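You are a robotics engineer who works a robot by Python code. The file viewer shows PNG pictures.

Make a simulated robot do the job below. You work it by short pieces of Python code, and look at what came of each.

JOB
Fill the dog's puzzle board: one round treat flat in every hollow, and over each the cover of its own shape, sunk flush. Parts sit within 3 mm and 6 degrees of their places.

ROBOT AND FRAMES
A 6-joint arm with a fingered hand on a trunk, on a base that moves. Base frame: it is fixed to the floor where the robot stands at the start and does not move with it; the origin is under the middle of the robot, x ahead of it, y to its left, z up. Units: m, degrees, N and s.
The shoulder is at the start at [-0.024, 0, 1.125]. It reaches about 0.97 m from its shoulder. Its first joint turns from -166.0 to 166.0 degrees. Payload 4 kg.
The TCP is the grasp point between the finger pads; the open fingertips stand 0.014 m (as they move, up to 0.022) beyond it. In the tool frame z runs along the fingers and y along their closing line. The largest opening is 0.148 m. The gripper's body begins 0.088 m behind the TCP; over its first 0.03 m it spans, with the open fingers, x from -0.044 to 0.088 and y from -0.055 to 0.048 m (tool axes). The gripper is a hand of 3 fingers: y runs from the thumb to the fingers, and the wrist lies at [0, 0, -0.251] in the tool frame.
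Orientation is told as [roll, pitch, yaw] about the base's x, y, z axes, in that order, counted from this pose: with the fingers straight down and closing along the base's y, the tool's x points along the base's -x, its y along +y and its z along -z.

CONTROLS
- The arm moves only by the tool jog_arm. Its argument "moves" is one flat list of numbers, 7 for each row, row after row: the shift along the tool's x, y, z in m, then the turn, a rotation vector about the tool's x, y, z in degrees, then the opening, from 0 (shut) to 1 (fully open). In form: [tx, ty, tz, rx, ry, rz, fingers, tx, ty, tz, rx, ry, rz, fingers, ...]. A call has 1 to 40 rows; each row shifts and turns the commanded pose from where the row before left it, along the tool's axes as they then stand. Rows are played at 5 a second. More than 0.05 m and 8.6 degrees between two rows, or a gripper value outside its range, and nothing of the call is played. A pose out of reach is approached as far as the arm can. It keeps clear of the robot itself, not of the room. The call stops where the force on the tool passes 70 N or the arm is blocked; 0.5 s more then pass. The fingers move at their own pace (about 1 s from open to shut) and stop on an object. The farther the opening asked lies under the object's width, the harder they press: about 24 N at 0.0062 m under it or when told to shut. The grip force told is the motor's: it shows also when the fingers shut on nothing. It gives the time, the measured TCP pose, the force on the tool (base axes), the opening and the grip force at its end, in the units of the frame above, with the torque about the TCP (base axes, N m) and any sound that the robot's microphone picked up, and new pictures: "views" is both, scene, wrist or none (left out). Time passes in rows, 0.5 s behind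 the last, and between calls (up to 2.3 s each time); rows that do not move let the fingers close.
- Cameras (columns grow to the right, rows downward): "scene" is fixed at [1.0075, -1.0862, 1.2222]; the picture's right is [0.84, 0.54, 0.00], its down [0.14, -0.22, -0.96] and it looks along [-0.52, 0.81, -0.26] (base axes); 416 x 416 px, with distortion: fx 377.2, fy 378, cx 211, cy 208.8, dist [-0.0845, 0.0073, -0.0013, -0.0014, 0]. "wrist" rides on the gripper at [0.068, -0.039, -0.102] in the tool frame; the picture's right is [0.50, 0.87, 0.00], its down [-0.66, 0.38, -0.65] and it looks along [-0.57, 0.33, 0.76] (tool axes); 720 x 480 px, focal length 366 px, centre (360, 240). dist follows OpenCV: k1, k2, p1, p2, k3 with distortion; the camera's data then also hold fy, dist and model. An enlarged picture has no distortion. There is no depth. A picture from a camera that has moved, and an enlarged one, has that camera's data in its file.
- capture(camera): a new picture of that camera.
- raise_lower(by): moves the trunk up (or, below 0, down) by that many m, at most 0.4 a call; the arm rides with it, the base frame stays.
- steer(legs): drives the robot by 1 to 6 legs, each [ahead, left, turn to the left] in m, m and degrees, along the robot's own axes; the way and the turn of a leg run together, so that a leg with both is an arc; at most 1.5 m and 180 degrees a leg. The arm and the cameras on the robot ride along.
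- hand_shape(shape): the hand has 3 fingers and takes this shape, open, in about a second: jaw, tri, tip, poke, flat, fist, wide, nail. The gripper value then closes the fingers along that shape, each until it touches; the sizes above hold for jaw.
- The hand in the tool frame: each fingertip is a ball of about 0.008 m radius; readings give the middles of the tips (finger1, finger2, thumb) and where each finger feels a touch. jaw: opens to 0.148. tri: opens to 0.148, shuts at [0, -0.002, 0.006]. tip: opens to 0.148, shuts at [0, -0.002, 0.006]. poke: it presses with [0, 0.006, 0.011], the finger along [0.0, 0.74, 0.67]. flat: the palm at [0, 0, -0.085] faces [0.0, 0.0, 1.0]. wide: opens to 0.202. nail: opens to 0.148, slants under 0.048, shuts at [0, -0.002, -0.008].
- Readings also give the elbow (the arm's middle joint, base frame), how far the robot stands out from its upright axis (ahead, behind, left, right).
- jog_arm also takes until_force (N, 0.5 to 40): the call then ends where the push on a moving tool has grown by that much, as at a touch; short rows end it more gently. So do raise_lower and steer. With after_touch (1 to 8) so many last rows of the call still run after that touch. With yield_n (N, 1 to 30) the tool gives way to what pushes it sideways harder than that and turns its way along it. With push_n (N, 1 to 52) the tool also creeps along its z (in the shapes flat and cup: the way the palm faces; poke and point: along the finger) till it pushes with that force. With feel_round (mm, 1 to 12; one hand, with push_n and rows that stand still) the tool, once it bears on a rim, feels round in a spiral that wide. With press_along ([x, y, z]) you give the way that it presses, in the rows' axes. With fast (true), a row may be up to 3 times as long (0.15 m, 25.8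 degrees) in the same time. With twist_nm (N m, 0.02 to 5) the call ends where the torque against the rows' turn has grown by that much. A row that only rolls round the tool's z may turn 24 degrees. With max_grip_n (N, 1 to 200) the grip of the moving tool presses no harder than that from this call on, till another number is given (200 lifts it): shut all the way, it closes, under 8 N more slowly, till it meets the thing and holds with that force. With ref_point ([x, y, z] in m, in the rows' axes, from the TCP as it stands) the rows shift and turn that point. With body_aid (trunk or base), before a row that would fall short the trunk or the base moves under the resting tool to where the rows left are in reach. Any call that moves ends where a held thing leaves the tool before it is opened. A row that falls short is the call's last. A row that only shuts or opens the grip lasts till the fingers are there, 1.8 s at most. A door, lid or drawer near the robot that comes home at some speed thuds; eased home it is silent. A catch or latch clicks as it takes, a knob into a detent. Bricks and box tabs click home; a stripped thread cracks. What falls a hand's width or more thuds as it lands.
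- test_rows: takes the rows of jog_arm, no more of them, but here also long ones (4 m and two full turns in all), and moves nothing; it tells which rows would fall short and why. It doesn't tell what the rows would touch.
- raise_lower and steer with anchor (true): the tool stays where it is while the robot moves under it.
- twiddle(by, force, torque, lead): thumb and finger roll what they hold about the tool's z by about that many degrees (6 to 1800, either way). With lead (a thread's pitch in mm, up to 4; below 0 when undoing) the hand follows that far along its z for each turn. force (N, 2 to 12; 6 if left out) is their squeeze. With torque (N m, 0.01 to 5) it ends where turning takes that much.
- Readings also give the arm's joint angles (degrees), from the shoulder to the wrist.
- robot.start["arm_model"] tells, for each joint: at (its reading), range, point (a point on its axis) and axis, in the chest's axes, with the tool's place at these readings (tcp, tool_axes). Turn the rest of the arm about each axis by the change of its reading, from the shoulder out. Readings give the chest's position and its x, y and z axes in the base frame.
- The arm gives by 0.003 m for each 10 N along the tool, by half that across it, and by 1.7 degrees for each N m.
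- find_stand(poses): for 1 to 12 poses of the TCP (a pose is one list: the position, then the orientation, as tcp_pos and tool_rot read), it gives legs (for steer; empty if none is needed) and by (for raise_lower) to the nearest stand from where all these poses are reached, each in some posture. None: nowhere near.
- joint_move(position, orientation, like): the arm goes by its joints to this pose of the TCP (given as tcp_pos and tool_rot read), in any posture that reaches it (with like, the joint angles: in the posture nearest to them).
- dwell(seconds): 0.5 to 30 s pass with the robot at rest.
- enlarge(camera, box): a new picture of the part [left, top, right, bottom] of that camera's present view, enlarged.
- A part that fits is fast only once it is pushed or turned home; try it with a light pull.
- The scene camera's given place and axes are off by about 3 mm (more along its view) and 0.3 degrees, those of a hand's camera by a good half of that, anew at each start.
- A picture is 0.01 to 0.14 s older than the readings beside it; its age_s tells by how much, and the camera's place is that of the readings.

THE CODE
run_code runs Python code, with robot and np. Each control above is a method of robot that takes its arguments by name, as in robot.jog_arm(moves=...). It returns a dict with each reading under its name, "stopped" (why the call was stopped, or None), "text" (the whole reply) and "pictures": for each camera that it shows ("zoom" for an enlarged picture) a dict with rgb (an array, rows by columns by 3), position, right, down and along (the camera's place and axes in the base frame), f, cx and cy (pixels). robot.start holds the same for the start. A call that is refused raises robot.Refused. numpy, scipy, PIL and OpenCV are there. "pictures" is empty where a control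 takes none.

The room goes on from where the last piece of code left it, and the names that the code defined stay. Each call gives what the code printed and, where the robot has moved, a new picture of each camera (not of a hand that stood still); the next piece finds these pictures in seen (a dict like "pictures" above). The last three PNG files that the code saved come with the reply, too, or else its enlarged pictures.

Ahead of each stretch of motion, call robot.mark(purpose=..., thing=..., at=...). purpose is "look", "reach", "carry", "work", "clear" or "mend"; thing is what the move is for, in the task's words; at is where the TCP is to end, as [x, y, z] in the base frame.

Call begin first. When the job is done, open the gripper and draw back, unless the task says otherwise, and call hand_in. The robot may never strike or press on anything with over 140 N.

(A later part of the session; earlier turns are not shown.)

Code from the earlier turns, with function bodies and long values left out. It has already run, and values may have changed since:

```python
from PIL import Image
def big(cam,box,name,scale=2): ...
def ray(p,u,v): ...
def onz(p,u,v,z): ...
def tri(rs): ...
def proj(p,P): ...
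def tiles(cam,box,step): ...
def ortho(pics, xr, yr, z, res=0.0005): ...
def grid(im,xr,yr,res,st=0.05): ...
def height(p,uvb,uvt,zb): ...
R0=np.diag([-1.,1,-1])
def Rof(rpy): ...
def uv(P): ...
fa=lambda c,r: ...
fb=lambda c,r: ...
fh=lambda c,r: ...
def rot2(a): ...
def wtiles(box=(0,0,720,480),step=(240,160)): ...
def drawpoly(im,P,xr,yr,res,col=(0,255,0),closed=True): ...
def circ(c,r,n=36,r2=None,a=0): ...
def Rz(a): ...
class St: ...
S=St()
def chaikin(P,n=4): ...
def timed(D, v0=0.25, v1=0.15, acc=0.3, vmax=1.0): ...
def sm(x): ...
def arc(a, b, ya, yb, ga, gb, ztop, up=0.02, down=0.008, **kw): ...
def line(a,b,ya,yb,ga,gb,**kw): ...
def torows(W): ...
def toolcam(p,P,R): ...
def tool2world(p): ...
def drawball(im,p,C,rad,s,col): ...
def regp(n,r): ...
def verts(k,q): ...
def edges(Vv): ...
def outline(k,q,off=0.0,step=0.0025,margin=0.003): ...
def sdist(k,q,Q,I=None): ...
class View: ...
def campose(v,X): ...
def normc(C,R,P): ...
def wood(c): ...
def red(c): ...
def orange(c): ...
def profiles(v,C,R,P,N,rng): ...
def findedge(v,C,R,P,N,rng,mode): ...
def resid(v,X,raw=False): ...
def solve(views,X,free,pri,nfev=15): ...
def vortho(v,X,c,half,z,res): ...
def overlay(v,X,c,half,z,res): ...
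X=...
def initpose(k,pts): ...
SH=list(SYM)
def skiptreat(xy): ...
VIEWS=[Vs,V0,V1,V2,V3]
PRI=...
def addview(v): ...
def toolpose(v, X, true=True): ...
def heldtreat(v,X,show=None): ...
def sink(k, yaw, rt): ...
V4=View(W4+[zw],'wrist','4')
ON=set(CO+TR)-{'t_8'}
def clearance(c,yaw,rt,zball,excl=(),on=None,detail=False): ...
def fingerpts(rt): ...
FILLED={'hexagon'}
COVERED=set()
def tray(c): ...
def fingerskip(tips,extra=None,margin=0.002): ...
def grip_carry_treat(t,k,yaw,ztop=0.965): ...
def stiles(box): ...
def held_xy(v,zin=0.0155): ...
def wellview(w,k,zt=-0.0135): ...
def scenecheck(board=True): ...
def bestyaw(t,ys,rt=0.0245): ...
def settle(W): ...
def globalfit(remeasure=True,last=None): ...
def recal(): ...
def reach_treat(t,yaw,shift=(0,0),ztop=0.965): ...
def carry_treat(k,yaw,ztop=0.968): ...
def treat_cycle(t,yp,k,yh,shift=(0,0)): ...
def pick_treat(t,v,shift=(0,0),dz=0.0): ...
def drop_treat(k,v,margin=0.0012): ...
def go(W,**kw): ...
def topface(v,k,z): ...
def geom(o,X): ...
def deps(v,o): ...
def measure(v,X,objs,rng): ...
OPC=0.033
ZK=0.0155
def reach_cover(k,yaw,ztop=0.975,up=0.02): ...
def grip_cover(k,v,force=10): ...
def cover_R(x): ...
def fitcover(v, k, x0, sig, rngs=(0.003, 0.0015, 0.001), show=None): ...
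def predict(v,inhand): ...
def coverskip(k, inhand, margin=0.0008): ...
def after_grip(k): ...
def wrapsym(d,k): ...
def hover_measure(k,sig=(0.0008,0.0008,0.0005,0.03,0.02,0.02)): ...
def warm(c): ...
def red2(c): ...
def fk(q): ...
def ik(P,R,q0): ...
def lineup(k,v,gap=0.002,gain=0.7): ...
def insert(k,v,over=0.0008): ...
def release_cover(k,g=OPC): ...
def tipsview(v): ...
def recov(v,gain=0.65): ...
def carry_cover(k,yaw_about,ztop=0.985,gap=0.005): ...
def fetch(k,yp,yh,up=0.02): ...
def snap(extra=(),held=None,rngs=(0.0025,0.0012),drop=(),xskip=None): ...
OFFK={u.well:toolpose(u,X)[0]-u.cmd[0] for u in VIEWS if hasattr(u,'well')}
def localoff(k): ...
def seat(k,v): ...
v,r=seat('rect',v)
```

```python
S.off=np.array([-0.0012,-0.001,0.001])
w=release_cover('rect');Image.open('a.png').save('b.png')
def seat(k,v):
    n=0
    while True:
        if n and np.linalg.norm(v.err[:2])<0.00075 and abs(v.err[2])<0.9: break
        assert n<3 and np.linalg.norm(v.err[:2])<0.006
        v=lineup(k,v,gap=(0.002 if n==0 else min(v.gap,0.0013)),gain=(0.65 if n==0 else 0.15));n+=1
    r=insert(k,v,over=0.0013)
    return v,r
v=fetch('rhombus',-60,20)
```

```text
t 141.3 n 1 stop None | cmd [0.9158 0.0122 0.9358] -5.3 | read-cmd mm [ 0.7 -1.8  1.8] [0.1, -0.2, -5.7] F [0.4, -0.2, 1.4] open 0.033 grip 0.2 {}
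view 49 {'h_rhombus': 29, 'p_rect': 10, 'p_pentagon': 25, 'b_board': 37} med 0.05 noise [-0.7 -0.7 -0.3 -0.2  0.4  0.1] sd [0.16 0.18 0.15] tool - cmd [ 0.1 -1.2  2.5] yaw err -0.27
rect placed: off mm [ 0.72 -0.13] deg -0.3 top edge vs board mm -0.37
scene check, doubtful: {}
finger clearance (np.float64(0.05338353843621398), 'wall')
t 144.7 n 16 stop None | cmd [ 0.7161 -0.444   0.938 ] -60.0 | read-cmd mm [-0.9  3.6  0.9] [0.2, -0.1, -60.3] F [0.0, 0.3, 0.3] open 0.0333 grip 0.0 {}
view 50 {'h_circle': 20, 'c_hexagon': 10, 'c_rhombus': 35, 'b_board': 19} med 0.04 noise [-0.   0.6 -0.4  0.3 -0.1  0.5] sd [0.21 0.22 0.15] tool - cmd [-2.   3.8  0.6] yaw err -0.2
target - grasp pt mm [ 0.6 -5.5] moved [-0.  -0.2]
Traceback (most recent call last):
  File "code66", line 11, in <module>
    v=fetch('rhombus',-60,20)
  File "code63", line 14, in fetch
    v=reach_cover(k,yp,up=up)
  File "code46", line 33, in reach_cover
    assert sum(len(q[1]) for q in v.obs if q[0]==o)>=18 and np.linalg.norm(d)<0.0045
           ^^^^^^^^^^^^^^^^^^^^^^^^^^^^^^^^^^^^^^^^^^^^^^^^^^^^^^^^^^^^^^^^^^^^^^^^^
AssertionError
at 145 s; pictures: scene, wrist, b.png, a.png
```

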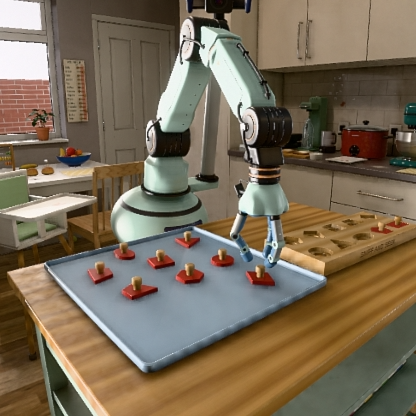

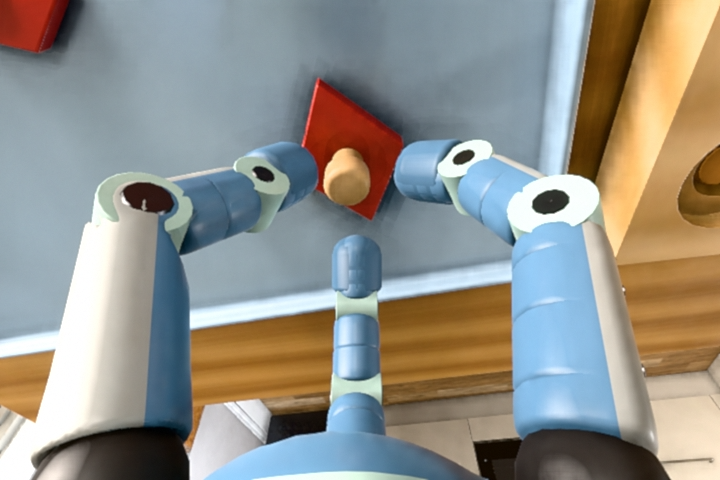

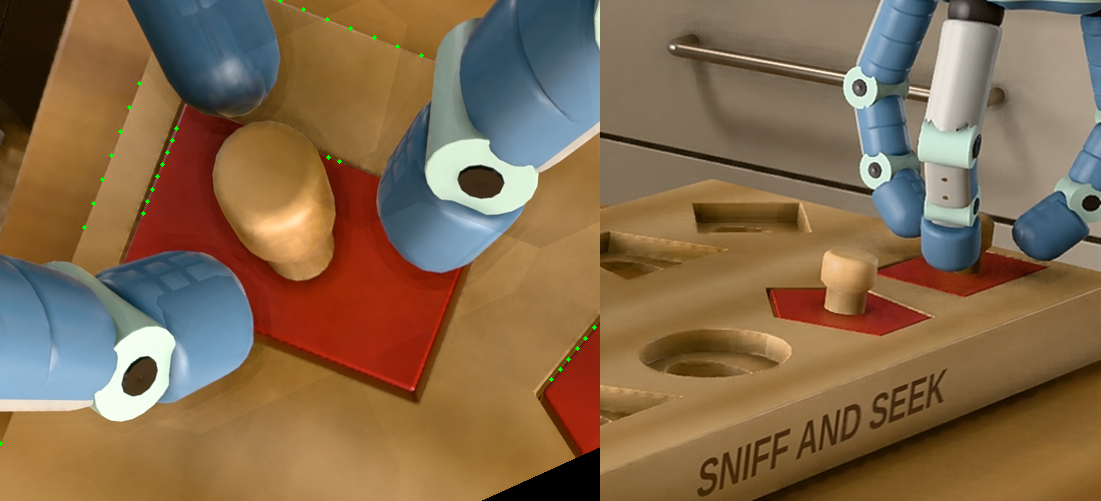

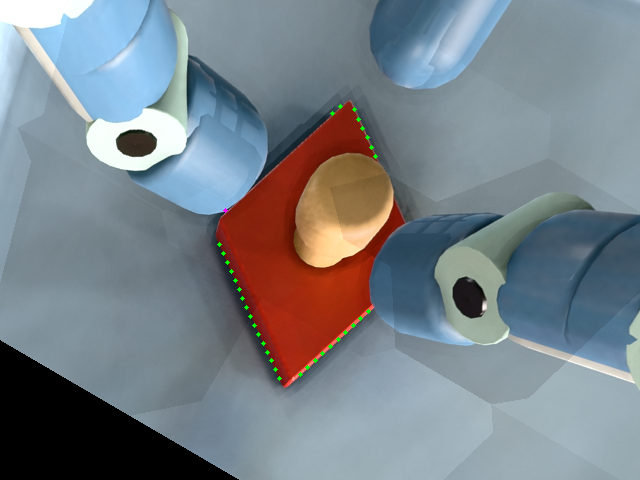

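```python
v=VIEWS[-1]
r=grip_cover('rhombus',v);assert 0.011<r['opening']<0.021 and all(x is not None for x in r['touch'])
v=after_grip('rhombus');assert np.linalg.norm(S.inhand[0][:2])<0.004
v=carry_cover('rhombus',20)
v,r=seat('rhombus',v)
```

```text
move mm [  0.   -2.4 -22.6]
t 145.8 n 3 stop None | cmd [ 0.7161 -0.4464  0.9154] -60.0 | read-cmd mm [-2.2  1.6  0.4] [0.2, -0.1, -60.3] F [0.5, -0.6, 0.6] open 0.0333 grip 0.0 {}
t 147.3 n 1 stop None | cmd [ 0.7161 -0.4464  0.9154] -60.0 | read-cmd mm [-2.3  1.7  0.3] [0.2, -0.1, -60.3] F [1.2, 0.3, 0.0] open 0.0158 grip 10.0 {'touch': [[0.0091, 0.004, 0.0059], [-0.0081, 0.0038, 0.0057], [0.0002, -0.0092, 0.0059]]}
[[0.0124, 0.0067, 0.0045], [-0.0126, 0.0063, 0.0057], [0.0002, -0.0154, 0.0051]]
view 51 {'c_hexagon': 7, 'b_board': 16} med 0.06 noise [-0.4 -0.9  0.7 -0.3  0.  -0.6] sd [0.26 0.33 0.22] tool - cmd [-2.1  2.3  0.1] yaw err -0.22
cover pts 44 edges [ 1 26 17] in hand mm [ 0.22 -0.17 30.76] yaw in hand 47.59 tilt deg [ 0.01 -0.18] sd [0.17 0.15 0.4 ] [0.37 0.68 0.66] med 0.044
t 151.2 n 19 stop None | cmd [0.8317 0.0459 0.9494] 21.0 | read-cmd mm [-0.2  0.1  2. ] [-0.3, 0.0, 20.8] F [-0.2, -1.1, -0.5] open 0.0158 grip 10.2 {'touch': [[0.0079, 0.004, 0.0061], [-0.0084, 0.0043, 0.0054], [-0.0002, -0.0091, 0.0063]]}
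view 52 {'h_rhombus': 16, 'h_trapezoid': 5, 'p_rect': 9, 'p_pentagon': 12, 'b_board': 33} med 0.11 noise [ 1.3 -0.3 -0.4  0.  -0.4 -0.3] sd [0.16 0.21 0.24] tool - cmd [ 0.1 -0.   1.2] yaw err -0.04
cover pts 53 edges [ 9 26 17  1] in hand mm [ 0.16  0.08 30.63] yaw in hand 47.46 tilt deg [0.4  0.15] sd [0.18 0.17 0.41] [0.28 0.87 1.01] med 0.036
hollow - cover: mm [-1.21 -1.17] deg 0.18 | underside over board 5.3
move mm [-0.38 -0.53 -3.2 ] turn 0.18
t 152.0 n 3 stop None | cmd [0.8313 0.0454 0.9462] 21.0 | read-cmd mm [0.4 0.3 0.4] [-0.3, 0.0, 20.8] F [0.2, -0.9, -0.8] open 0.0158 grip 10.1 {'touch': [[0.0082, 0.0043, 0.0071], [-0.0078, 0.0039, 0.0067], [0.0, -0.009, 0.0062]]}
view 53 {'h_rhombus': 16, 'h_trapezoid': 5, 'p_rect': 9, 'p_pentagon': 12, 'b_board': 34} med 0.15 noise [ 0.2 -0.3 -0.4 -0.  -0.1  0. ] sd [0.16 0.22 0.23] tool - cmd [0.8 0.3 1.4] yaw err -0.13
cover pts 53 edges [ 9 26 17  1] in hand mm [ 0.18  0.08 30.61] yaw in hand 47.44 tilt deg [0.39 0.08] sd [0.09 0.1  0.19] [0.21 0.28 0.28] med 0.047
hollow - cover: mm [-1.56 -0.97] deg 0.28 | underside over board 2.4
move mm [-1.26 -0.77 -1.01] turn 0.28
t 152.8 n 3 stop None | cmd [0.8301 0.0446 0.9452] 21.0 | read-cmd mm [ 1.2 -0.1 -0.2] [-0.3, 0.0, 20.8] F [-0.8, 0.2, -0.3] open 0.0158 grip 10.1 {'touch': [[0.0077, 0.0035, 0.0057], [-0.0077, 0.0033, 0.0063], [-0.0006, -0.0089, 0.006]]}
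view 54 {'h_rhombus': 16, 'h_trapezoid': 6, 'p_rect': 9, 'p_pentagon': 12, 'b_board': 35} med 0.08 noise [-0.6  0.5 -1.1  0.4  0.7 -0.2] sd [0.16 0.21 0.22] tool - cmd [1.  0.1 1.5] yaw err -0.07
cover pts 54 edges [10 26 17  1] in hand mm [ 0.19  0.05 30.59] yaw in hand 47.53 tilt deg [0.45 0.08] sd [0.09 0.1  0.19] [0.21 0.28 0.28] med 0.007
hollow - cover: mm [-0.53  0.02] deg 0.14 | underside over board 1.5
t 154.1 n 5 stop None | cmd [0.8297 0.0446 0.9334] 21.0 | read-cmd mm [ 0.3 -1.7  1.3] [-0.3, -0.1, 20.8] F [0.8, 1.5, 4.1] open 0.0164 grip 9.5 {'touch': [[0.0083, 0.0041, 0.0059], [-0.0079, 0.0056, 0.0057], [0.0002, -0.0085, 0.0047]]}
sunk mm 10.1
at 154 s; pictures: scene, wrist, a.png
```

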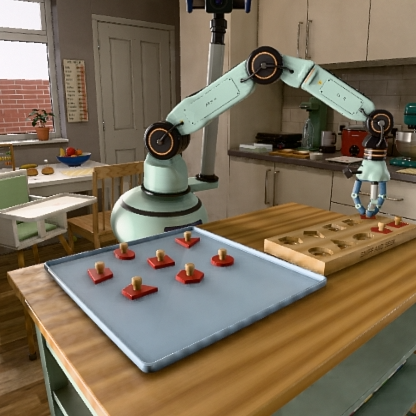

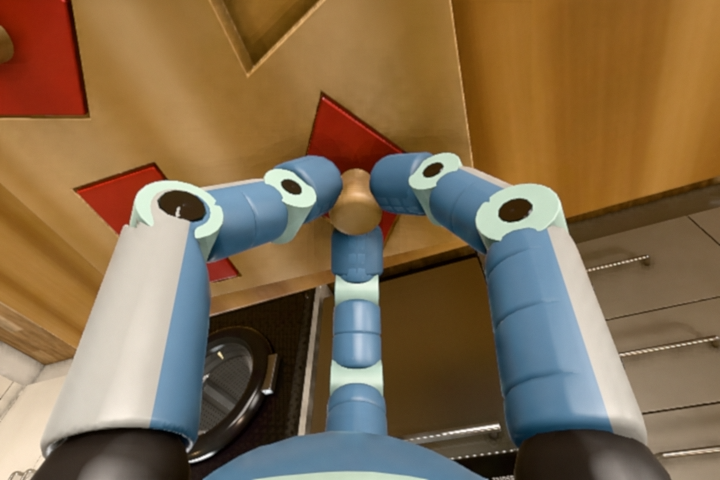

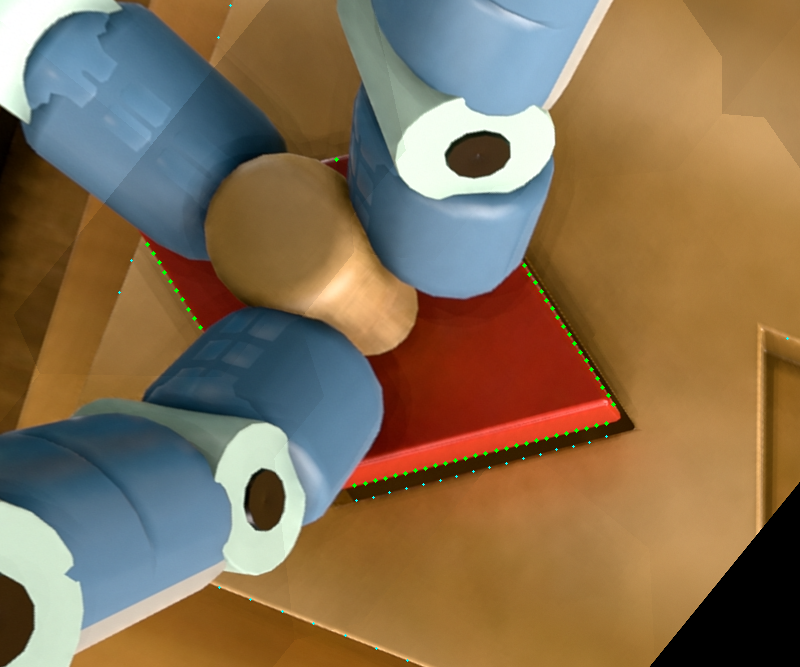

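```python
w=release_cover('rhombus');Image.open('a.png').save('b.png')
S.off=np.array([-0.0008,-0.0005,0.0011])
def recov(v,gain=0.5):
    P,R=toolpose(v,X);return -gain*(P-v.cmd[0]-S.off)
def seat(k,v):
    n=0
    while True:
        if n and np.linalg.norm(v.err[:2])<0.0008 and abs(v.err[2])<0.9: break
        assert n<3 and np.linalg.norm(v.err[:2])<0.006
        v=lineup(k,v,gap=(0.0018 if n==0 else min(v.gap,0.0012)),gain=(0.35 if n==0 else 0.1));n+=1
    r=insert(k,v,over=0.001)
    return v,r
def reach_cover(k,yaw,ztop=0.975,up=0.02):
    o='c_'+k;c=X[o][:2].copy()
    print('finger clearance',clearance(c,yaw,0.025,X['zt'][0]+0.0085+ZK,(o,)))
    robot.mark(purpose='reach',thing=k+' cover',at=[float(c[0]),float(c[1]),0.916])
    W=settle(arc(S.p,[*(c-S.off[:2]),0.938],S.yaw,yaw,S.g,OPC,ztop,up=up,down=0.012))
    t=robot.test_rows(moves=torows(W))['text'];assert 'every row' in t,t
    r=go(W);v=snap(extra=[o])
    Image.fromarray(overlay(v,X,c,(0.06,0.08),X['zt'][0]+0.008,0.00025)).save('a.png')
    d=X[o][:2]-v.g[:2];print('target - grasp pt mm',np.round(1000*d,1),'moved',np.round(1000*(X[o][:2]-c),1))
    assert sum(len(q[1]) for q in v.obs if q[0]==o)>=18 and np.linalg.norm(d)<0.007
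    return v
v=fetch('trapezoid',-100,-4.5)
v,r=seat('trapezoid',v)
```

```text
t 155.5 n 1 stop None | cmd [0.8297 0.0446 0.9334] 21.0 | read-cmd mm [ 0.2 -1.9  1.2] [-0.3, 0.0, 20.8] F [0.4, -0.7, -0.4] open 0.0341 grip 0.1 {}
view 55 {'h_trapezoid': 7, 'p_rhombus': 10, 'p_rect': 5, 'p_pentagon': 10, 'b_board': 34} med 0.1 noise [-0.1 -0.2  0.   0.2 -0.  -0.4] sd [0.21 0.23 0.24] tool - cmd [ 1.  -0.1  2.2] yaw err -0.03
rhombus placed: off mm [-0.12 -0.56] deg -0.1 top edge vs board mm -0.62
scene check, doubtful: {}
finger clearance (np.float64(0.042522176075209896), 'wall')
t 160.1 n 22 stop None | cmd [ 0.4309 -0.6088  0.938 ] -100.0 | read-cmd mm [-1.2 -0.6  0. ] [0.0, -0.1, -99.9] F [-0.1, 0.4, 0.2] open 0.034 grip 0.1 {}
view 56 {'c_trapezoid': 44} med 0.05 noise [-0.3 -0.1 -0.2 -0.   0.1 -0.1] sd [0.52 0.52 0.41] tool - cmd [-1.2 -1.3  1.3] yaw err 0.21
target - grasp pt mm [0.9 0.8] moved [0.9 0.3]
move mm [  0.7   0.4 -22.9]
t 161.0 n 3 stop None | cmd [ 0.4316 -0.6083  0.9151] -100.0 | read-cmd mm [-1.6  0.7  0.9] [0.0, -0.1, -99.9] F [0.8, 0.0, 0.3] open 0.034 grip 0.0 {}
t 162.6 n 1 stop None | cmd [ 0.4316 -0.6083  0.9151] -100.0 | read-cmd mm [-1.5  0.8  1.2] [0.0, -0.1, -99.9] F [-0.1, -0.2, -0.4] open 0.0168 grip 10.0 {'touch': [[0.0081, 0.0055, 0.0062], [-0.0067, 0.0038, 0.0056], [0.0008, -0.0092, 0.0048]]}
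[[0.0125, 0.0075, 0.0044], [-0.012, 0.0065, 0.0047], [0.0004, -0.0148, 0.0051]]
view 57 {'c_kite': 20} med 0.11 noise [-0.7 -0.6 -0.6 -0.1  0.5 -0.4] sd [0.5 0.3 0.4] tool - cmd [-2.6  0.7  2. ] yaw err 0.16
cover pts 13 edges [ 0  0  0 13] in hand mm [-0.06  2.49 32.3 ] yaw in hand 162.38 tilt deg [-0.01 -0.  ] sd [1.78 0.94 0.4 ] [0.99 0.69 0.69] med 0.003
t 167.7 n 23 stop None | cmd [ 0.8005 -0.0356  0.9509] -3.7 | read-cmd mm [-0.7 -0.9  0.9] [-0.2, 0.0, -4.0] F [-1.3, 0.6, -0.6] open 0.016 grip 9.6 {'touch': [[0.0079, 0.0055, 0.0062], [-0.0079, 0.0043, 0.0057], [-0.0002, -0.0101, 0.0051]]}
view 58 {'h_square': 33, 'h_trapezoid': 10, 'h_ellipse': 38, 'p_rhombus': 6, 'p_rect': 13, 'p_pentagon': 10, 'b_board': 51} med 0.16 noise [-0.   0.2  1.  -0.7 -0.3  0.2] sd [0.15 0.18 0.2 ] tool - cmd [-0.4 -0.5  1.3] yaw err -0.18
cover pts 51 edges [27  0  9 15] in hand mm [ 0.56 -0.03 32.6 ] yaw in hand 162.54 tilt deg [ 0.43 -0.11] sd [0.21 0.17 0.45] [0.42 0.73 1.  ] med 0.02
hollow - cover: mm [0.38 2.62] deg 0.03 | underside over board 4.9
move mm [ 0.54  2.61 -3.04] turn 0.03
t 168.7 n 3 stop None | cmd [ 0.8011 -0.033   0.9478] -3.7 | read-cmd mm [-1.4 -1.7  0.4] [-0.3, 0.0, -4.0] F [0.3, -0.3, -0.2] open 0.0168 grip 9.7 {'touch': [[0.0075, 0.0047, 0.0048], [-0.0081, 0.0049, 0.0064], [-0.0006, -0.0093, 0.0047]]}
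view 59 {'h_square': 31, 'h_trapezoid': 15, 'h_ellipse': 37, 'p_rhombus': 5, 'p_rect': 13, 'p_pentagon': 9, 'b_board': 50} med 0.18 noise [-0.1 -0.9  0.4 -0.8  0.2 -0.1] sd [0.16 0.17 0.21] tool - cmd [-0.2 -0.6  0.3] yaw err -0.14
cover pts 54 edges [27  3  8 16] in hand mm [ 0.8   0.21 32.58] yaw in hand 161.55 tilt deg [ 0.48 -0.11] sd [0.11 0.11 0.19] [0.32 0.27 0.28] med 0.05
hollow - cover: mm [-0.15 -0.14] deg 0.98 | underside over board 0.9
move mm [-0.09 -0.16 -0.08] turn 0.98
t 169.3 n 3 stop None | cmd [ 0.801  -0.0332  0.9478] -2.7 | read-cmd mm [-1.2 -1.4  0.3] [-0.4, 0.0, -3.0] F [-0.8, 0.7, -0.4] open 0.0168 grip 10.4 {'touch': [[0.0074, 0.0051, 0.0052], [-0.0082, 0.0039, 0.0058], [0.0005, -0.0097, 0.0046]]}
view 60 {'h_square': 30, 'h_trapezoid': 26, 'h_ellipse': 35, 'p_rhombus': 6, 'p_rect': 14, 'p_pentagon': 8, 'b_board': 53} med 0.16 noise [-0.   0.   0.3  0.   0.  -0.2] sd [0.15 0.17 0.2 ] tool - cmd [-0.  -0.3  0.4] yaw err -0.15
cover pts 51 edges [27  0  9 15] in hand mm [ 0.74  0.17 32.58] yaw in hand 161.6 tilt deg [ 0.43 -0.06] sd [0.1  0.1  0.19] [0.28 0.27 0.28] med 0.004
hollow - cover: mm [-0.24 -0.21] deg -0.05 | underside over board 0.9
t 170.7 n 5 stop None | cmd [ 0.8008 -0.0333  0.9368] -2.7 | read-cmd mm [-0.6 -0.7  1.6] [-0.3, 0.0, -3.0] F [-0.2, 0.5, -0.5] open 0.0165 grip 10.2 {'touch': [[0.0083, 0.0051, 0.0059], [-0.0077, 0.004, 0.005], [0.0002, -0.0095, 0.005]]}
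sunk mm 8.8
at 171 s; pictures: scene, wrist, b.png, a.png
```

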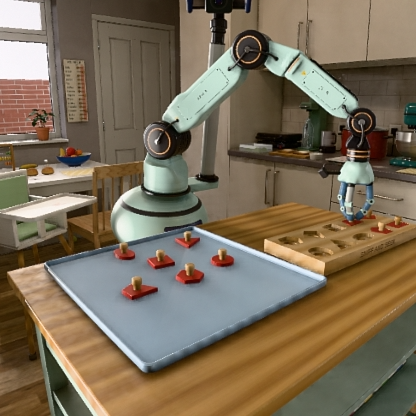

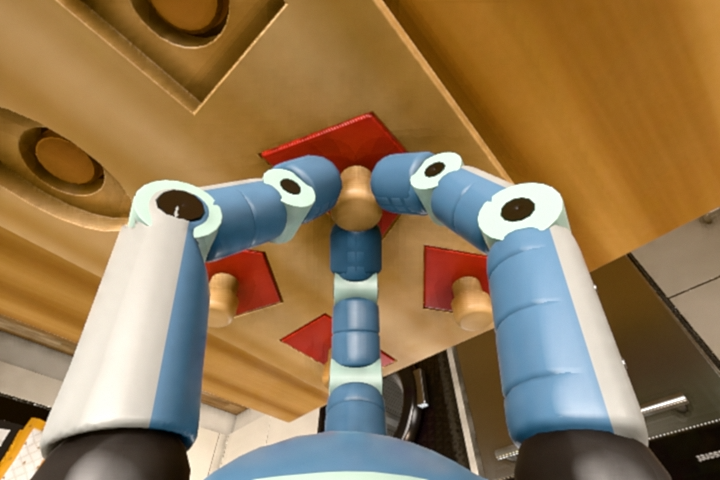

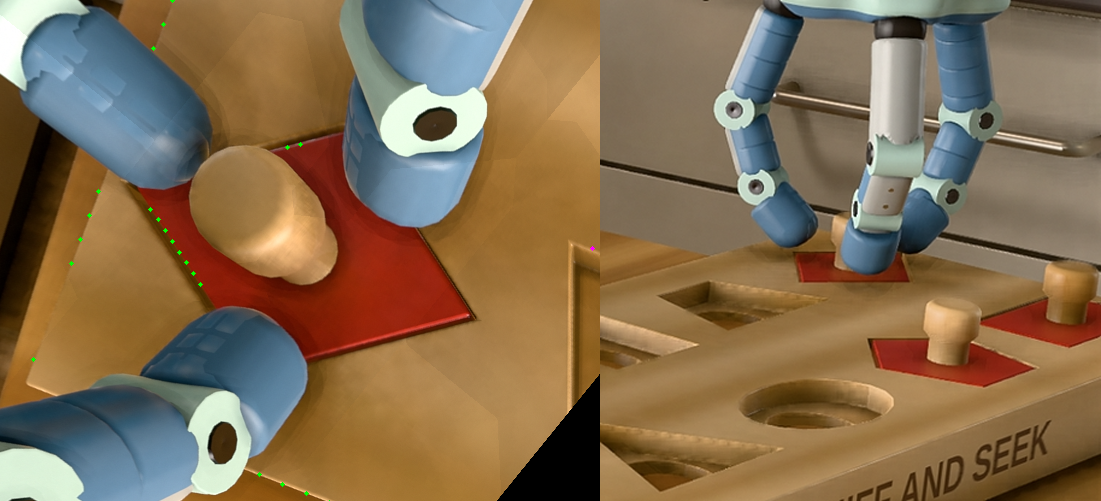

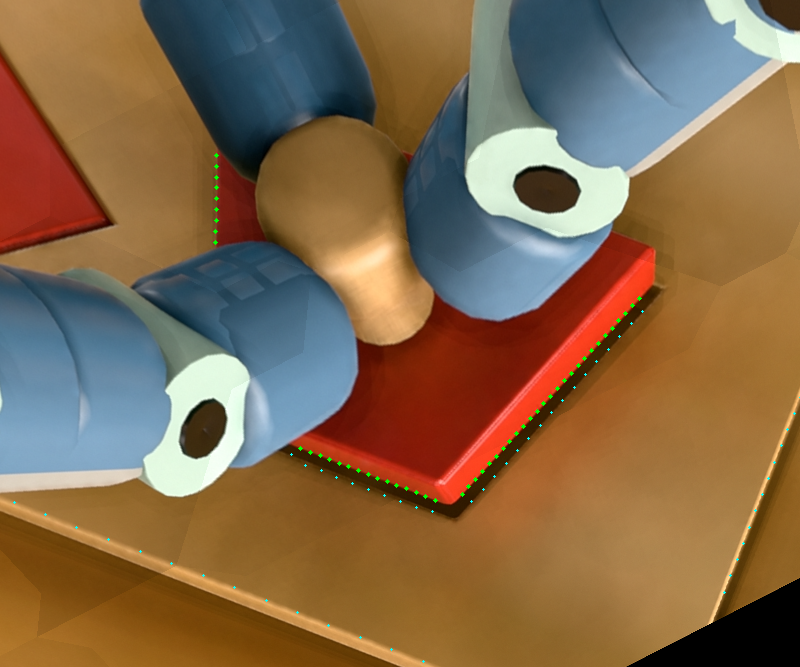

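```python
w=release_cover('trapezoid');Image.open('a.png').save('b.png')
def after_grip(k):
    o='c_'+k;ON.discard(o)
    v=snap(held='cover')
    x=fitcover(v,k,np.r_[v.g[:2],X['zt'][0],X[o][2],0,0],np.array([0.001,0.001,0.0004,0.03,0.012,0.012]),show='a.png')
    S.inhand=v.inhand;return v
v=fetch('ellipse',-80,0)
v,r=seat('ellipse',v)
```

```text
t 171.7 n 1 stop None | cmd [ 0.8008 -0.0333  0.9368] -2.7 | read-cmd mm [-0.6 -0.7  1.7] [-0.3, 0.0, -3.0] F [-0.1, -0.3, -0.5] open 0.0337 grip 0.0 {}
view 61 {'h_square': 32, 'h_ellipse': 20, 'p_trapezoid': 11, 'p_rhombus': 7, 'p_rect': 14, 'p_pentagon': 10, 'b_board': 49} med 0.13 noise [-0.2  0.7  0.   0.4  0.2  0. ] sd [0.16 0.17 0.2 ] tool - cmd [-0.2 -0.3  1.7] yaw err -0.15
trapezoid placed: off mm [-0.35 -0.25] deg 0.17 top edge vs board mm -0.6
scene check, doubtful: {}
finger clearance (np.float64(0.024698676599668352), 'wall')
t 175.6 n 18 stop None | cmd [ 0.3905 -0.5003  0.938 ] -80.0 | read-cmd mm [-2.4 -0.8  1.2] [0.1, 0.3, -80.3] F [0.8, -0.8, 0.8] open 0.0314 grip 0.1 {}
view 62 {'c_circle': 20, 'c_kite': 37, 'c_ellipse': 42, 'c_square': 7} med 0.08 noise [ 0.6  0.2  0.3 -0.  -0.7  0.2] sd [0.34 0.28 0.27] tool - cmd [-3.  -0.6  2.1] yaw err -0.22
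target - grasp pt mm [ 1.6 -0.5] moved [-0.2 -0.1]
move mm [  0.5  -0.6 -23.3]
t 176.7 n 3 stop None | cmd [ 0.391  -0.5009  0.9147] -80.0 | read-cmd mm [-2.   2.1 -0.4] [0.1, 0.3, -80.3] F [-0.6, 0.4, -0.1] open 0.0314 grip 0.1 {}
t 177.8 n 1 stop None | cmd [ 0.391  -0.5009  0.9147] -80.0 | read-cmd mm [-1.8  1.8 -0.3] [0.0, 0.3, -80.3] F [0.3, -0.4, 0.4] open 0.0132 grip 9.7 {'touch': [[0.0082, 0.0048, 0.0054], [-0.0089, 0.0047, 0.0062], [0.0005, -0.0085, 0.0058]]}
[[0.0133, 0.0063, 0.006], [-0.0139, 0.0081, 0.0058], [-0.0003, -0.0134, 0.0061]]
view 63 {'c_kite': 21} med 0.09 noise [-0.1  0.3 -0.4  0.3  0.3  0.1] sd [0.6  0.53 0.4 ] tool - cmd [-2.4  2.1  0.7] yaw err -0.18
cover pts 50 edges [50] in hand mm [-0.13  1.24 30.1 ] yaw in hand 70.82 tilt deg [-0.18 -0.54] sd [0.13 0.19 0.32] [0.73 0.67 0.5 ] med 0.073
t 182.5 n 21 stop None | cmd [ 0.8541 -0.1452  0.9487] -2.3 | read-cmd mm [ 1.7 -0.6  0.1] [0.0, -0.1, -2.3] F [0.2, 0.2, -0.3] open 0.0139 grip 9.5 {'touch': [[0.0071, 0.0057, 0.0069], [-0.0089, 0.0054, 0.0061], [-0.0009, -0.0082, 0.0065]]}
view 64 {'h_square': 33, 'h_triangle': 27, 'h_ellipse': 22, 'p_trapezoid': 19, 'p_rhombus': 12, 'p_pentagon': 14, 'b_board': 46} med 0.1 noise [ 0.1 -1.2  0.4  0.4 -1.  -0.7] sd [0.15 0.15 0.14] tool - cmd [ 1.5 -0.6  0.3] yaw err 0.09
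cover pts 61 edges [61] in hand mm [-0.34  1.51 30.02] yaw in hand 71.13 tilt deg [ 0.78 -0.4 ] sd [0.2  0.12 0.38] [0.55 0.65 0.97] med 0.052
hollow - cover: mm [-2.52 -0.25] deg -0.4 | underside over board 4.3
move mm [-1.73 -0.29 -2.79] turn -0.4
t 183.3 n 3 stop None | cmd [ 0.8523 -0.1455  0.9459] -2.7 | read-cmd mm [ 1.3 -1.2 -0.4] [0.1, -0.1, -2.8] F [-0.8, 0.2, 0.0] open 0.0139 grip 10.1 {'touch': [[0.0078, 0.005, 0.0061], [-0.0096, 0.0053, 0.0059], [-0.0005, -0.008, 0.0064]]}
view 65 {'h_square': 34, 'h_triangle': 31, 'h_ellipse': 16, 'p_trapezoid': 19, 'p_rhombus': 12, 'p_pentagon': 13, 'b_board': 45} med 0.07 noise [-0.6 -0.3  1.   0.6 -0.6  0.2] sd [0.15 0.15 0.14] tool - cmd [ 0.5 -0.6  0.9] yaw err -0.01
cover pts 61 edges [61] in hand mm [-0.33  1.48 30.02] yaw in hand 71.3 tilt deg [ 0.8  -0.41] sd [0.11 0.09 0.16] [0.34 0.25 0.27] med 0.089
hollow - cover: mm [0.12 0.02] deg -0.06 | underside over board 2.1
t 184.7 n 5 stop None | cmd [ 0.8524 -0.1455  0.9338] -2.7 | read-cmd mm [-0.3 -1.1  1.2] [0.1, -0.1, -2.8] F [-0.2, 0.3, 1.7] open 0.0139 grip 9.9 {'touch': [[0.008, 0.0049, 0.0068], [-0.0089, 0.0046, 0.0057], [-0.0013, -0.0073, 0.0061]]}
sunk mm 10.0
at 185 s; pictures: scene, wrist, b.png, a.png
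```

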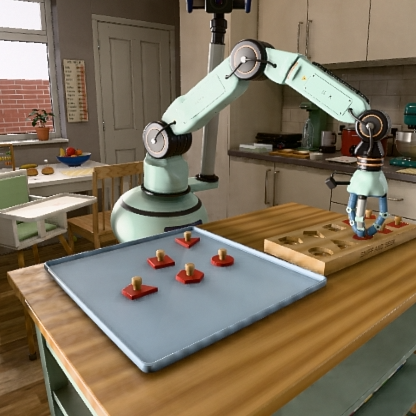

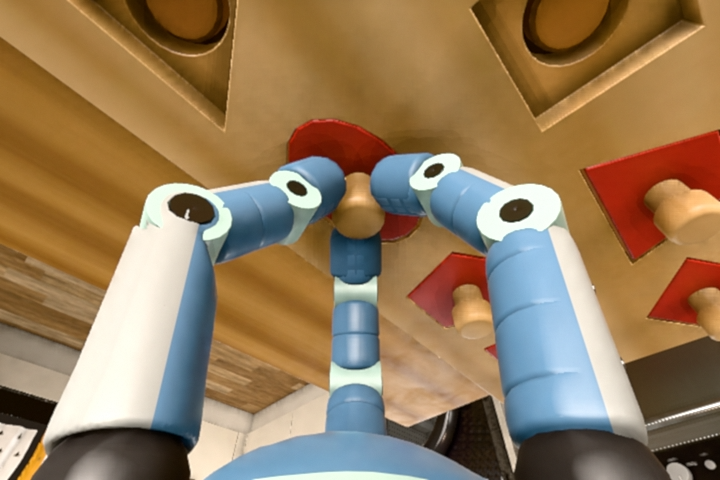

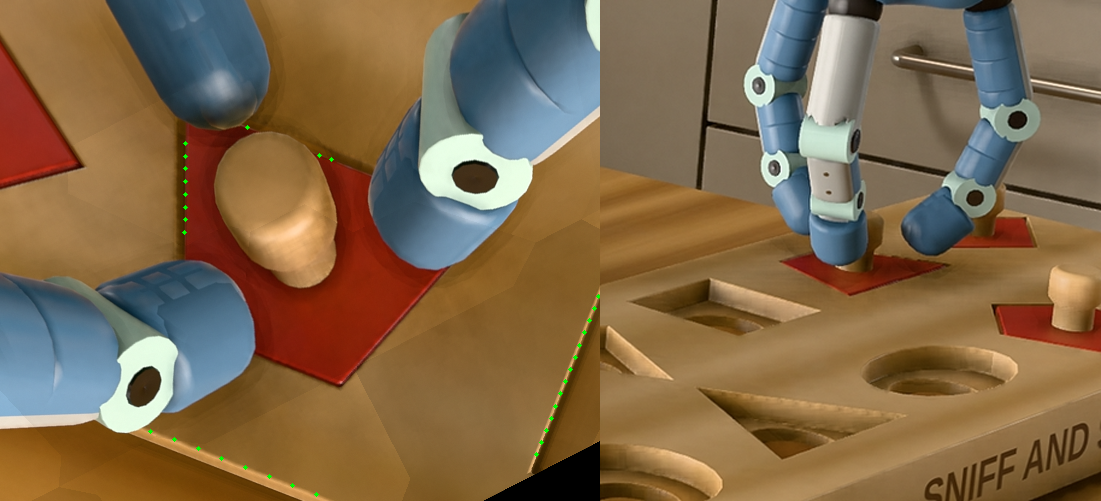

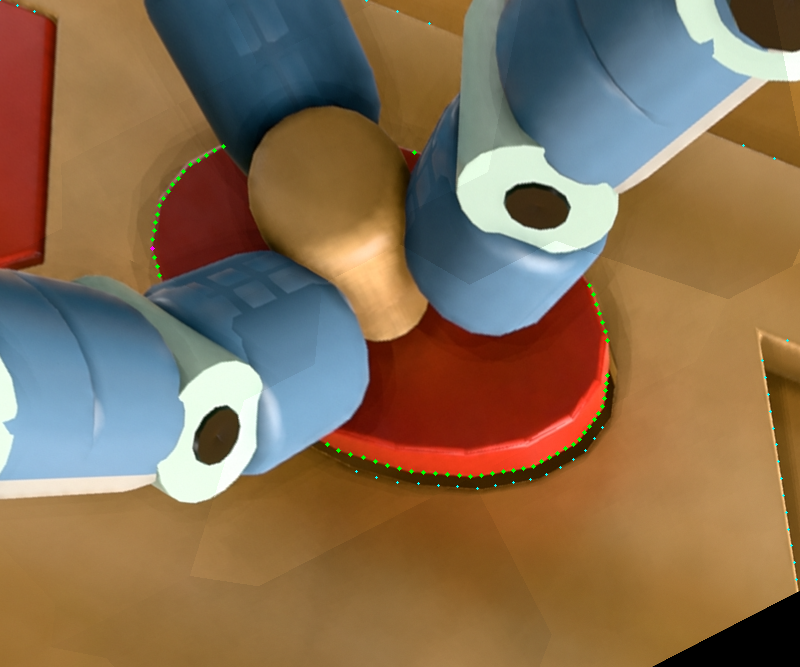

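```python
w=release_cover('ellipse');Image.open('a.png').save('b.png')
S.off=np.array([-0.0006,-0.0005,0.001])
v=fetch('square',-15,-8)
v,r=seat('square',v)
```

```text
t 185.8 n 1 stop None | cmd [ 0.8524 -0.1455  0.9338] -2.7 | read-cmd mm [-0.1 -0.7 -1. ] [0.1, -0.1, -2.8] F [0.1, 0.5, -0.4] open 0.0336 grip 0.0 {}
view 66 {'h_square': 35, 'h_triangle': 32, 'p_rect': 5, 'p_pentagon': 14, 'p_ellipse': 15, 'p_rhombus': 8, 'b_board': 48} med 0.1 noise [-0.6 -0.2  0.2  0.4 -0.8  0.1] sd [0.15 0.16 0.15] tool - cmd [-0.  -1.1  0.4] yaw err -0.03
ellipse placed: off mm [-0.6  -0.81] deg 0.11 top edge vs board mm -0.72
scene check, doubtful: {}
finger clearance (np.float64(0.041880942501452356), 'c_hexagon')
t 189.3 n 16 stop None | cmd [ 0.4923 -0.4884  0.938 ] -15.0 | read-cmd mm [-3.   0.3  1.4] [0.1, 0.1, -14.9] F [-0.1, 0.2, 0.2] open 0.0333 grip 0.0 {}
view 67 {'c_hexagon': 38, 'c_circle': 50, 'c_triangle': 16, 'c_kite': 21, 'c_square': 42} med 0.05 noise [-0.8 -0.3 -0.1 -0.5  0.5  0.5] sd [0.19 0.23 0.14] tool - cmd [-2.9  0.7  1.9] yaw err 0.18
target - grasp pt mm [ 2.7 -1.6] moved [0.1 0.1]
move mm [  1.5  -1.  -23.2]
t 190.2 n 3 stop None | cmd [ 0.4939 -0.4894  0.9148] -15.0 | read-cmd mm [-1.7  0.1  0.9] [0.1, 0.1, -14.9] F [-1.3, -0.1, 0.1] open 0.0333 grip 0.0 {}
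t 191.4 n 1 stop None | cmd [ 0.4939 -0.4894  0.9148] -15.0 | read-cmd mm [-1.9  0.2  0.9] [0.1, 0.1, -14.9] F [0.5, 0.4, 0.1] open 0.0143 grip 10.3 {'touch': [[0.0083, 0.0056, 0.0065], [-0.008, 0.0054, 0.0057], [-0.0005, -0.0083, 0.0061]]}
[[0.0125, 0.0076, 0.0057], [-0.0127, 0.0082, 0.0062], [-0.0001, -0.0139, 0.0062]]
view 68 {'c_hexagon': 20, 'c_circle': 47, 'c_triangle': 20, 'c_kite': 41} med 0.05 noise [ 0.5 -0.6 -0.3 -0.4  0.3 -0.4] sd [0.17 0.22 0.18] tool - cmd [-1.3  0.8  1.8] yaw err 0.21
cover pts 49 edges [25  1  1 22] in hand mm [ 0.69  0.54 31.79] yaw in hand 166.06 tilt deg [ 0.01 -0.15] sd [0.17 0.1  0.37] [0.31 0.66 0.61] med 0.006
t 195.2 n 18 stop None | cmd [ 0.7707 -0.112   0.9505] -7.3 | read-cmd mm [-0.  -1.9  0.5] [0.3, 0.1, -7.6] F [0.1, 0.1, -0.5] open 0.0148 grip 10.3 {'touch': [[0.0081, 0.005, 0.0061], [-0.0076, 0.0048, 0.0056], [-0.0005, -0.0089, 0.006]]}
view 69 {'h_square': 32, 'h_triangle': 60, 'h_kite': 15, 'p_pentagon': 5, 'p_trapezoid': 19, 'p_ellipse': 14, 'b_board': 53} med 0.08 noise [-1.1 -0.1 -0.2  0.1  0.7  0. ] sd [0.13 0.16 0.18] tool - cmd [ 0.2 -0.3  1.6] yaw err -0.29
cover pts 58 edges [25  5  6 22] in hand mm [ 0.45  0.44 31.64] yaw in hand 166.11 tilt deg [-0.18 -0.56] sd [0.2  0.11 0.38] [0.28 0.77 0.73] med 0.005
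hollow - cover: mm [-0.94 -0.26] deg 0.24 | underside over board 5.8
move mm [-0.68 -0.18 -3.76] turn 0.24
t 196.0 n 3 stop None | cmd [ 0.7701 -0.1122  0.9467] -7.3 | read-cmd mm [ 0.1 -0.8  1.3] [0.3, 0.1, -7.6] F [0.1, -0.8, -0.2] open 0.0148 grip 9.9 {'touch': [[0.0081, 0.0047, 0.0058], [-0.0076, 0.0052, 0.006], [-0.0007, -0.0092, 0.0054]]}
view 70 {'h_square': 30, 'h_triangle': 58, 'h_kite': 36, 'p_pentagon': 4, 'p_trapezoid': 18, 'p_ellipse': 14, 'b_board': 53} med 0.13 noise [-1.5  1.1  0.5  1.3  0.1 -0.7] sd [0.13 0.16 0.18] tool - cmd [ 0.4 -0.5  1.7] yaw err -0.27
cover pts 59 edges [25  5  7 22] in hand mm [ 0.47  0.44 31.61] yaw in hand 166.11 tilt deg [-0.18 -0.53] sd [0.1  0.08 0.17] [0.25 0.27 0.27] med 0.002
hollow - cover: mm [-0.44  0.13] deg 0.22 | underside over board 2.1
t 197.4 n 5 stop None | cmd [ 0.7698 -0.1121  0.9346] -7.3 | read-cmd mm [0.5 1.  1.9] [0.1, -0.1, -7.6] F [-0.2, -0.3, 3.7] open 0.0149 grip 10.1 {'touch': [[0.0087, 0.0043, 0.0062], [-0.0085, 0.0047, 0.005], [0.0, -0.0094, 0.0062]]}
sunk mm 9.8
at 197 s; pictures: scene, wrist, b.png, a.png
```

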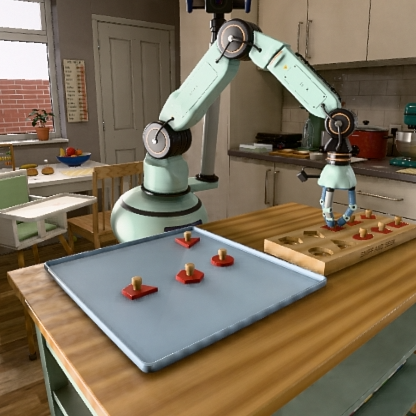

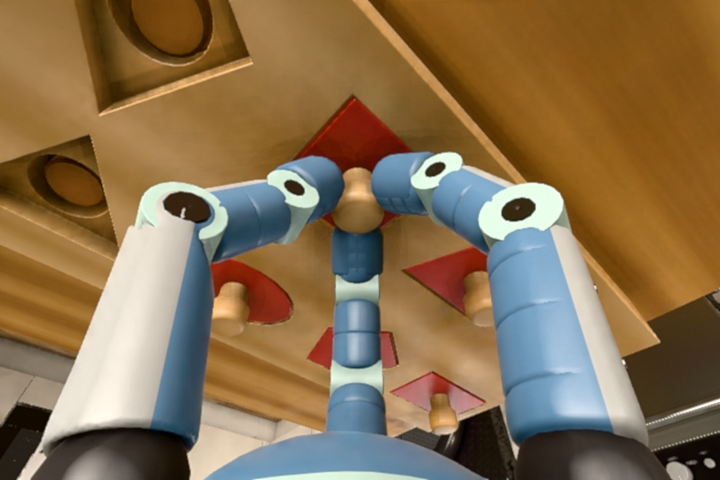

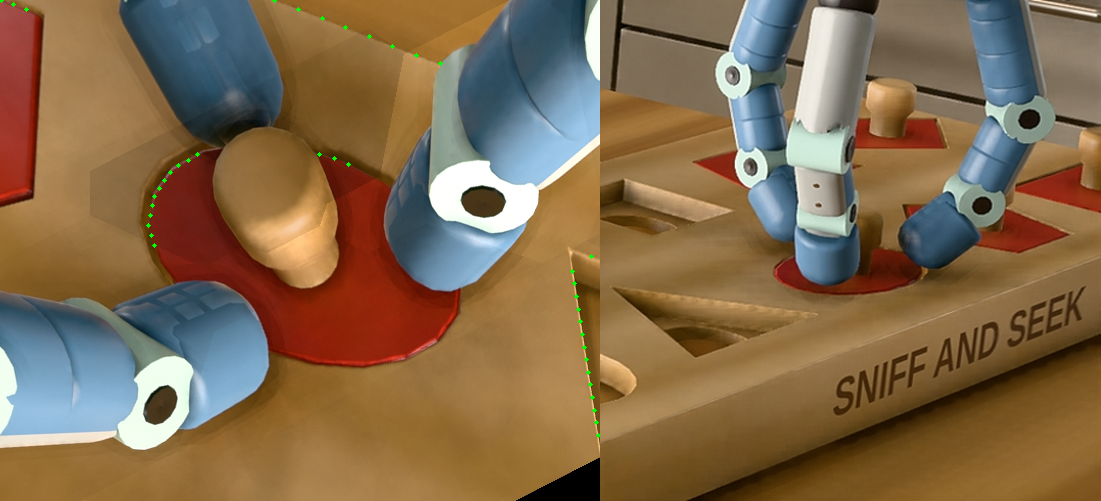

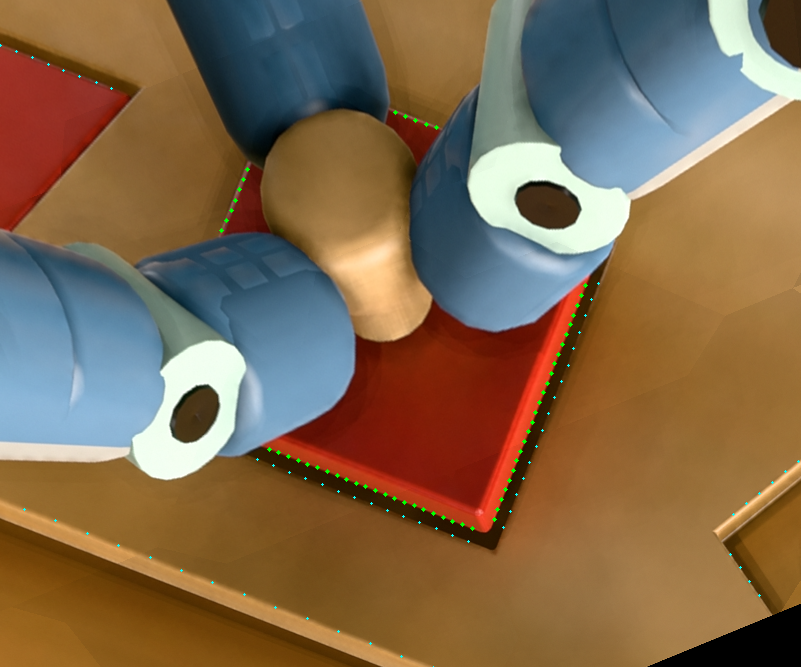

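```python
w=release_cover('square');Image.open('a.png').save('b.png')
v=fetch('kite',5,-59)
v,r=seat('kite',v)
```

```text
t 198.8 n 1 stop None | cmd [ 0.7698 -0.1121  0.9346] -7.3 | read-cmd mm [0.5 0.9 1.8] [0.2, -0.1, -7.7] F [-0.7, -0.3, 0.0] open 0.0349 grip 0.0 {}
view 71 {'h_triangle': 28, 'h_kite': 38, 'p_pentagon': 7, 'p_trapezoid': 18, 'p_ellipse': 14, 'p_square': 14, 'b_board': 37} med 0.09 noise [-0.5 -0.7  0.3 -0.3 -0.   0.1] sd [0.14 0.17 0.2 ] tool - cmd [-0.3 -0.   2.1] yaw err -0.3
square placed: off mm [-0.67  0.33] deg -0.17 top edge vs board mm -0.61
scene check, doubtful: {}
finger clearance (np.float64(0.056567476921174135), 'c_hexagon')
t 202.4 n 17 stop None | cmd [ 0.5447 -0.6193  0.938 ] 5.0 | read-cmd mm [-2.4  0.7 -1.3] [0.0, -0.2, 4.6] F [-0.4, 0.7, 0.3] open 0.0351 grip 0.1 {}
view 72 {'c_hexagon': 43, 'c_kite': 42} med 0.05 noise [ 0.4 -0.2  0.5  0.  -0.3 -0.2] sd [0.29 0.34 0.33] tool - cmd [-2.5  1.6 -0. ] yaw err -0.28
target - grasp pt mm [ 2.  -2.5] moved [-0.2  0. ]
move mm [  1.1  -1.4 -22.2]
t 203.3 n 3 stop None | cmd [ 0.5457 -0.6208  0.9158] 5.0 | read-cmd mm [-0.7  0.3 -0.7] [-0.1, -0.2, 4.6] F [-0.2, -0.2, -0.3] open 0.0351 grip 0.1 {}
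t 204.8 n 1 stop None | cmd [ 0.5457 -0.6208  0.9158] 5.0 | read-cmd mm [-0.8  0.4 -0.6] [-0.1, -0.2, 4.6] F [-0.5, 0.6, 0.0] open 0.0161 grip 9.5 {'touch': [[0.0089, 0.005, 0.0047], [-0.0074, 0.0046, 0.0062], [0.0005, -0.0097, 0.0049]]}
[[0.014, 0.0076, 0.005], [-0.0121, 0.0065, 0.0052], [-0.001, -0.0146, 0.0045]]
view 73 {'c_hexagon': 21} med 0.1 noise [ 0.4 -0.3 -0.1 -0.2 -0.  -0.3] sd [0.39 0.4  0.4 ] tool - cmd [-1.8  0.2  0.9] yaw err -0.24
cover pts 40 edges [ 1 20 19] in hand mm [ 2.01  0.55 31.94] yaw in hand 36.73 tilt deg [ 0.13 -0.09] sd [0.18 0.14 0.39] [0.42 0.66 0.67] med 0.009
t 208.8 n 19 stop None | cmd [ 0.7403 -0.1917  0.9506] -57.9 | read-cmd mm [-0.8  0.8  1.1] [0.1, 0.0, -58.0] F [-0.3, 0.6, -0.8] open 0.016 grip 7.3 {'touch': [[0.0094, 0.0049, 0.0047], [-0.0068, 0.0035, 0.0061], [0.0018, -0.0095, 0.0051]]}
view 74 {'h_triangle': 28, 'h_hexagon': 34, 'h_kite': 24, 'h_circle': 26, 'p_pentagon': 10, 'p_trapezoid': 6, 'p_ellipse': 7, 'p_square': 15, 'b_board': 88} med 0.09 noise [-0.7 -0.2  0.4  0.7  0.  -1. ] sd [0.13 0.16 0.14] tool - cmd [-0.9  0.3  1.4] yaw err 0.02
cover pts 47 edges [ 7 20 20] in hand mm [ 2.1   0.5  31.78] yaw in hand 37.15 tilt deg [ 0.23 -0.73] sd [0.2  0.18 0.43] [0.4  1.09 0.87] med 0.002
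hollow - cover: mm [ 0.33 -0.81] deg -0.45 | underside over board 5.6
move mm [ 0.23 -0.54 -3.63] turn -0.45
t 209.5 n 3 stop None | cmd [ 0.7405 -0.1922  0.947 ] -58.4 | read-cmd mm [-1.9  0.8  0.6] [0.0, 0.0, -58.5] F [1.2, -0.5, 0.2] open 0.0161 grip 7.3 {'touch': [[0.0093, 0.005, 0.0053], [-0.007, 0.0041, 0.0062], [0.001, -0.0093, 0.0066]]}
view 75 {'h_triangle': 29, 'h_hexagon': 33, 'h_kite': 12, 'h_circle': 27, 'p_pentagon': 9, 'p_trapezoid': 5, 'p_ellipse': 5, 'p_square': 14, 'b_board': 84} med 0.1 noise [ 0.6 -0.3 -0.4 -0.4  0.2  1. ] sd [0.14 0.17 0.14] tool - cmd [-1.5 -0.5  1.5] yaw err -0.1
cover pts 47 edges [ 7 20 20] in hand mm [ 2.11  0.47 31.76] yaw in hand 37.25 tilt deg [ 0.23 -0.73] sd [0.1  0.1  0.19] [0.3  0.28 0.28] med 0.005
hollow - cover: mm [0.7  0.48] deg 0.01 | underside over board 2.0
move mm [ 0.61  0.48 -0.76] turn 0.01
t 210.3 n 3 stop None | cmd [ 0.7412 -0.1917  0.9462] -58.4 | read-cmd mm [-0.2  0.   0.9] [0.0, 0.0, -58.5] F [0.0, -0.7, 0.7] open 0.0161 grip 7.1 {'touch': [[0.0092, 0.0045, 0.0052], [-0.0071, 0.0048, 0.0055], [0.0007, -0.0086, 0.0064]]}
view 76 {'h_triangle': 27, 'h_hexagon': 34, 'h_circle': 27, 'p_pentagon': 9, 'p_trapezoid': 5, 'p_ellipse': 6, 'p_square': 15, 'b_board': 82} med 0.1 noise [ 0.4 -0.3 -0.1  0.2 -0.3 -0.2] sd [0.14 0.18 0.14] tool - cmd [-1.5  0.3  1.1] yaw err -0.04
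cover pts 47 edges [ 7 20 20] in hand mm [ 2.11  0.45 31.74] yaw in hand 37.27 tilt deg [ 0.25 -0.72] sd [0.1  0.1  0.19] [0.3  0.28 0.28] med 0.001
hollow - cover: mm [ 0.15 -0.76] deg -0.06 | underside over board 1.0
t 211.5 n 5 stop None | cmd [ 0.7413 -0.1923  0.9352] -58.4 | read-cmd mm [ 0.3 -0.5  1.7] [0.0, 0.0, -58.5] F [1.1, 0.2, 0.9] open 0.0161 grip 7.1 {'touch': [[0.0093, 0.0051, 0.0053], [-0.007, 0.0039, 0.0061], [0.0009, -0.0091, 0.0058]]}
sunk mm 9.4
at 212 s; pictures: scene, wrist, b.png, a.png
```

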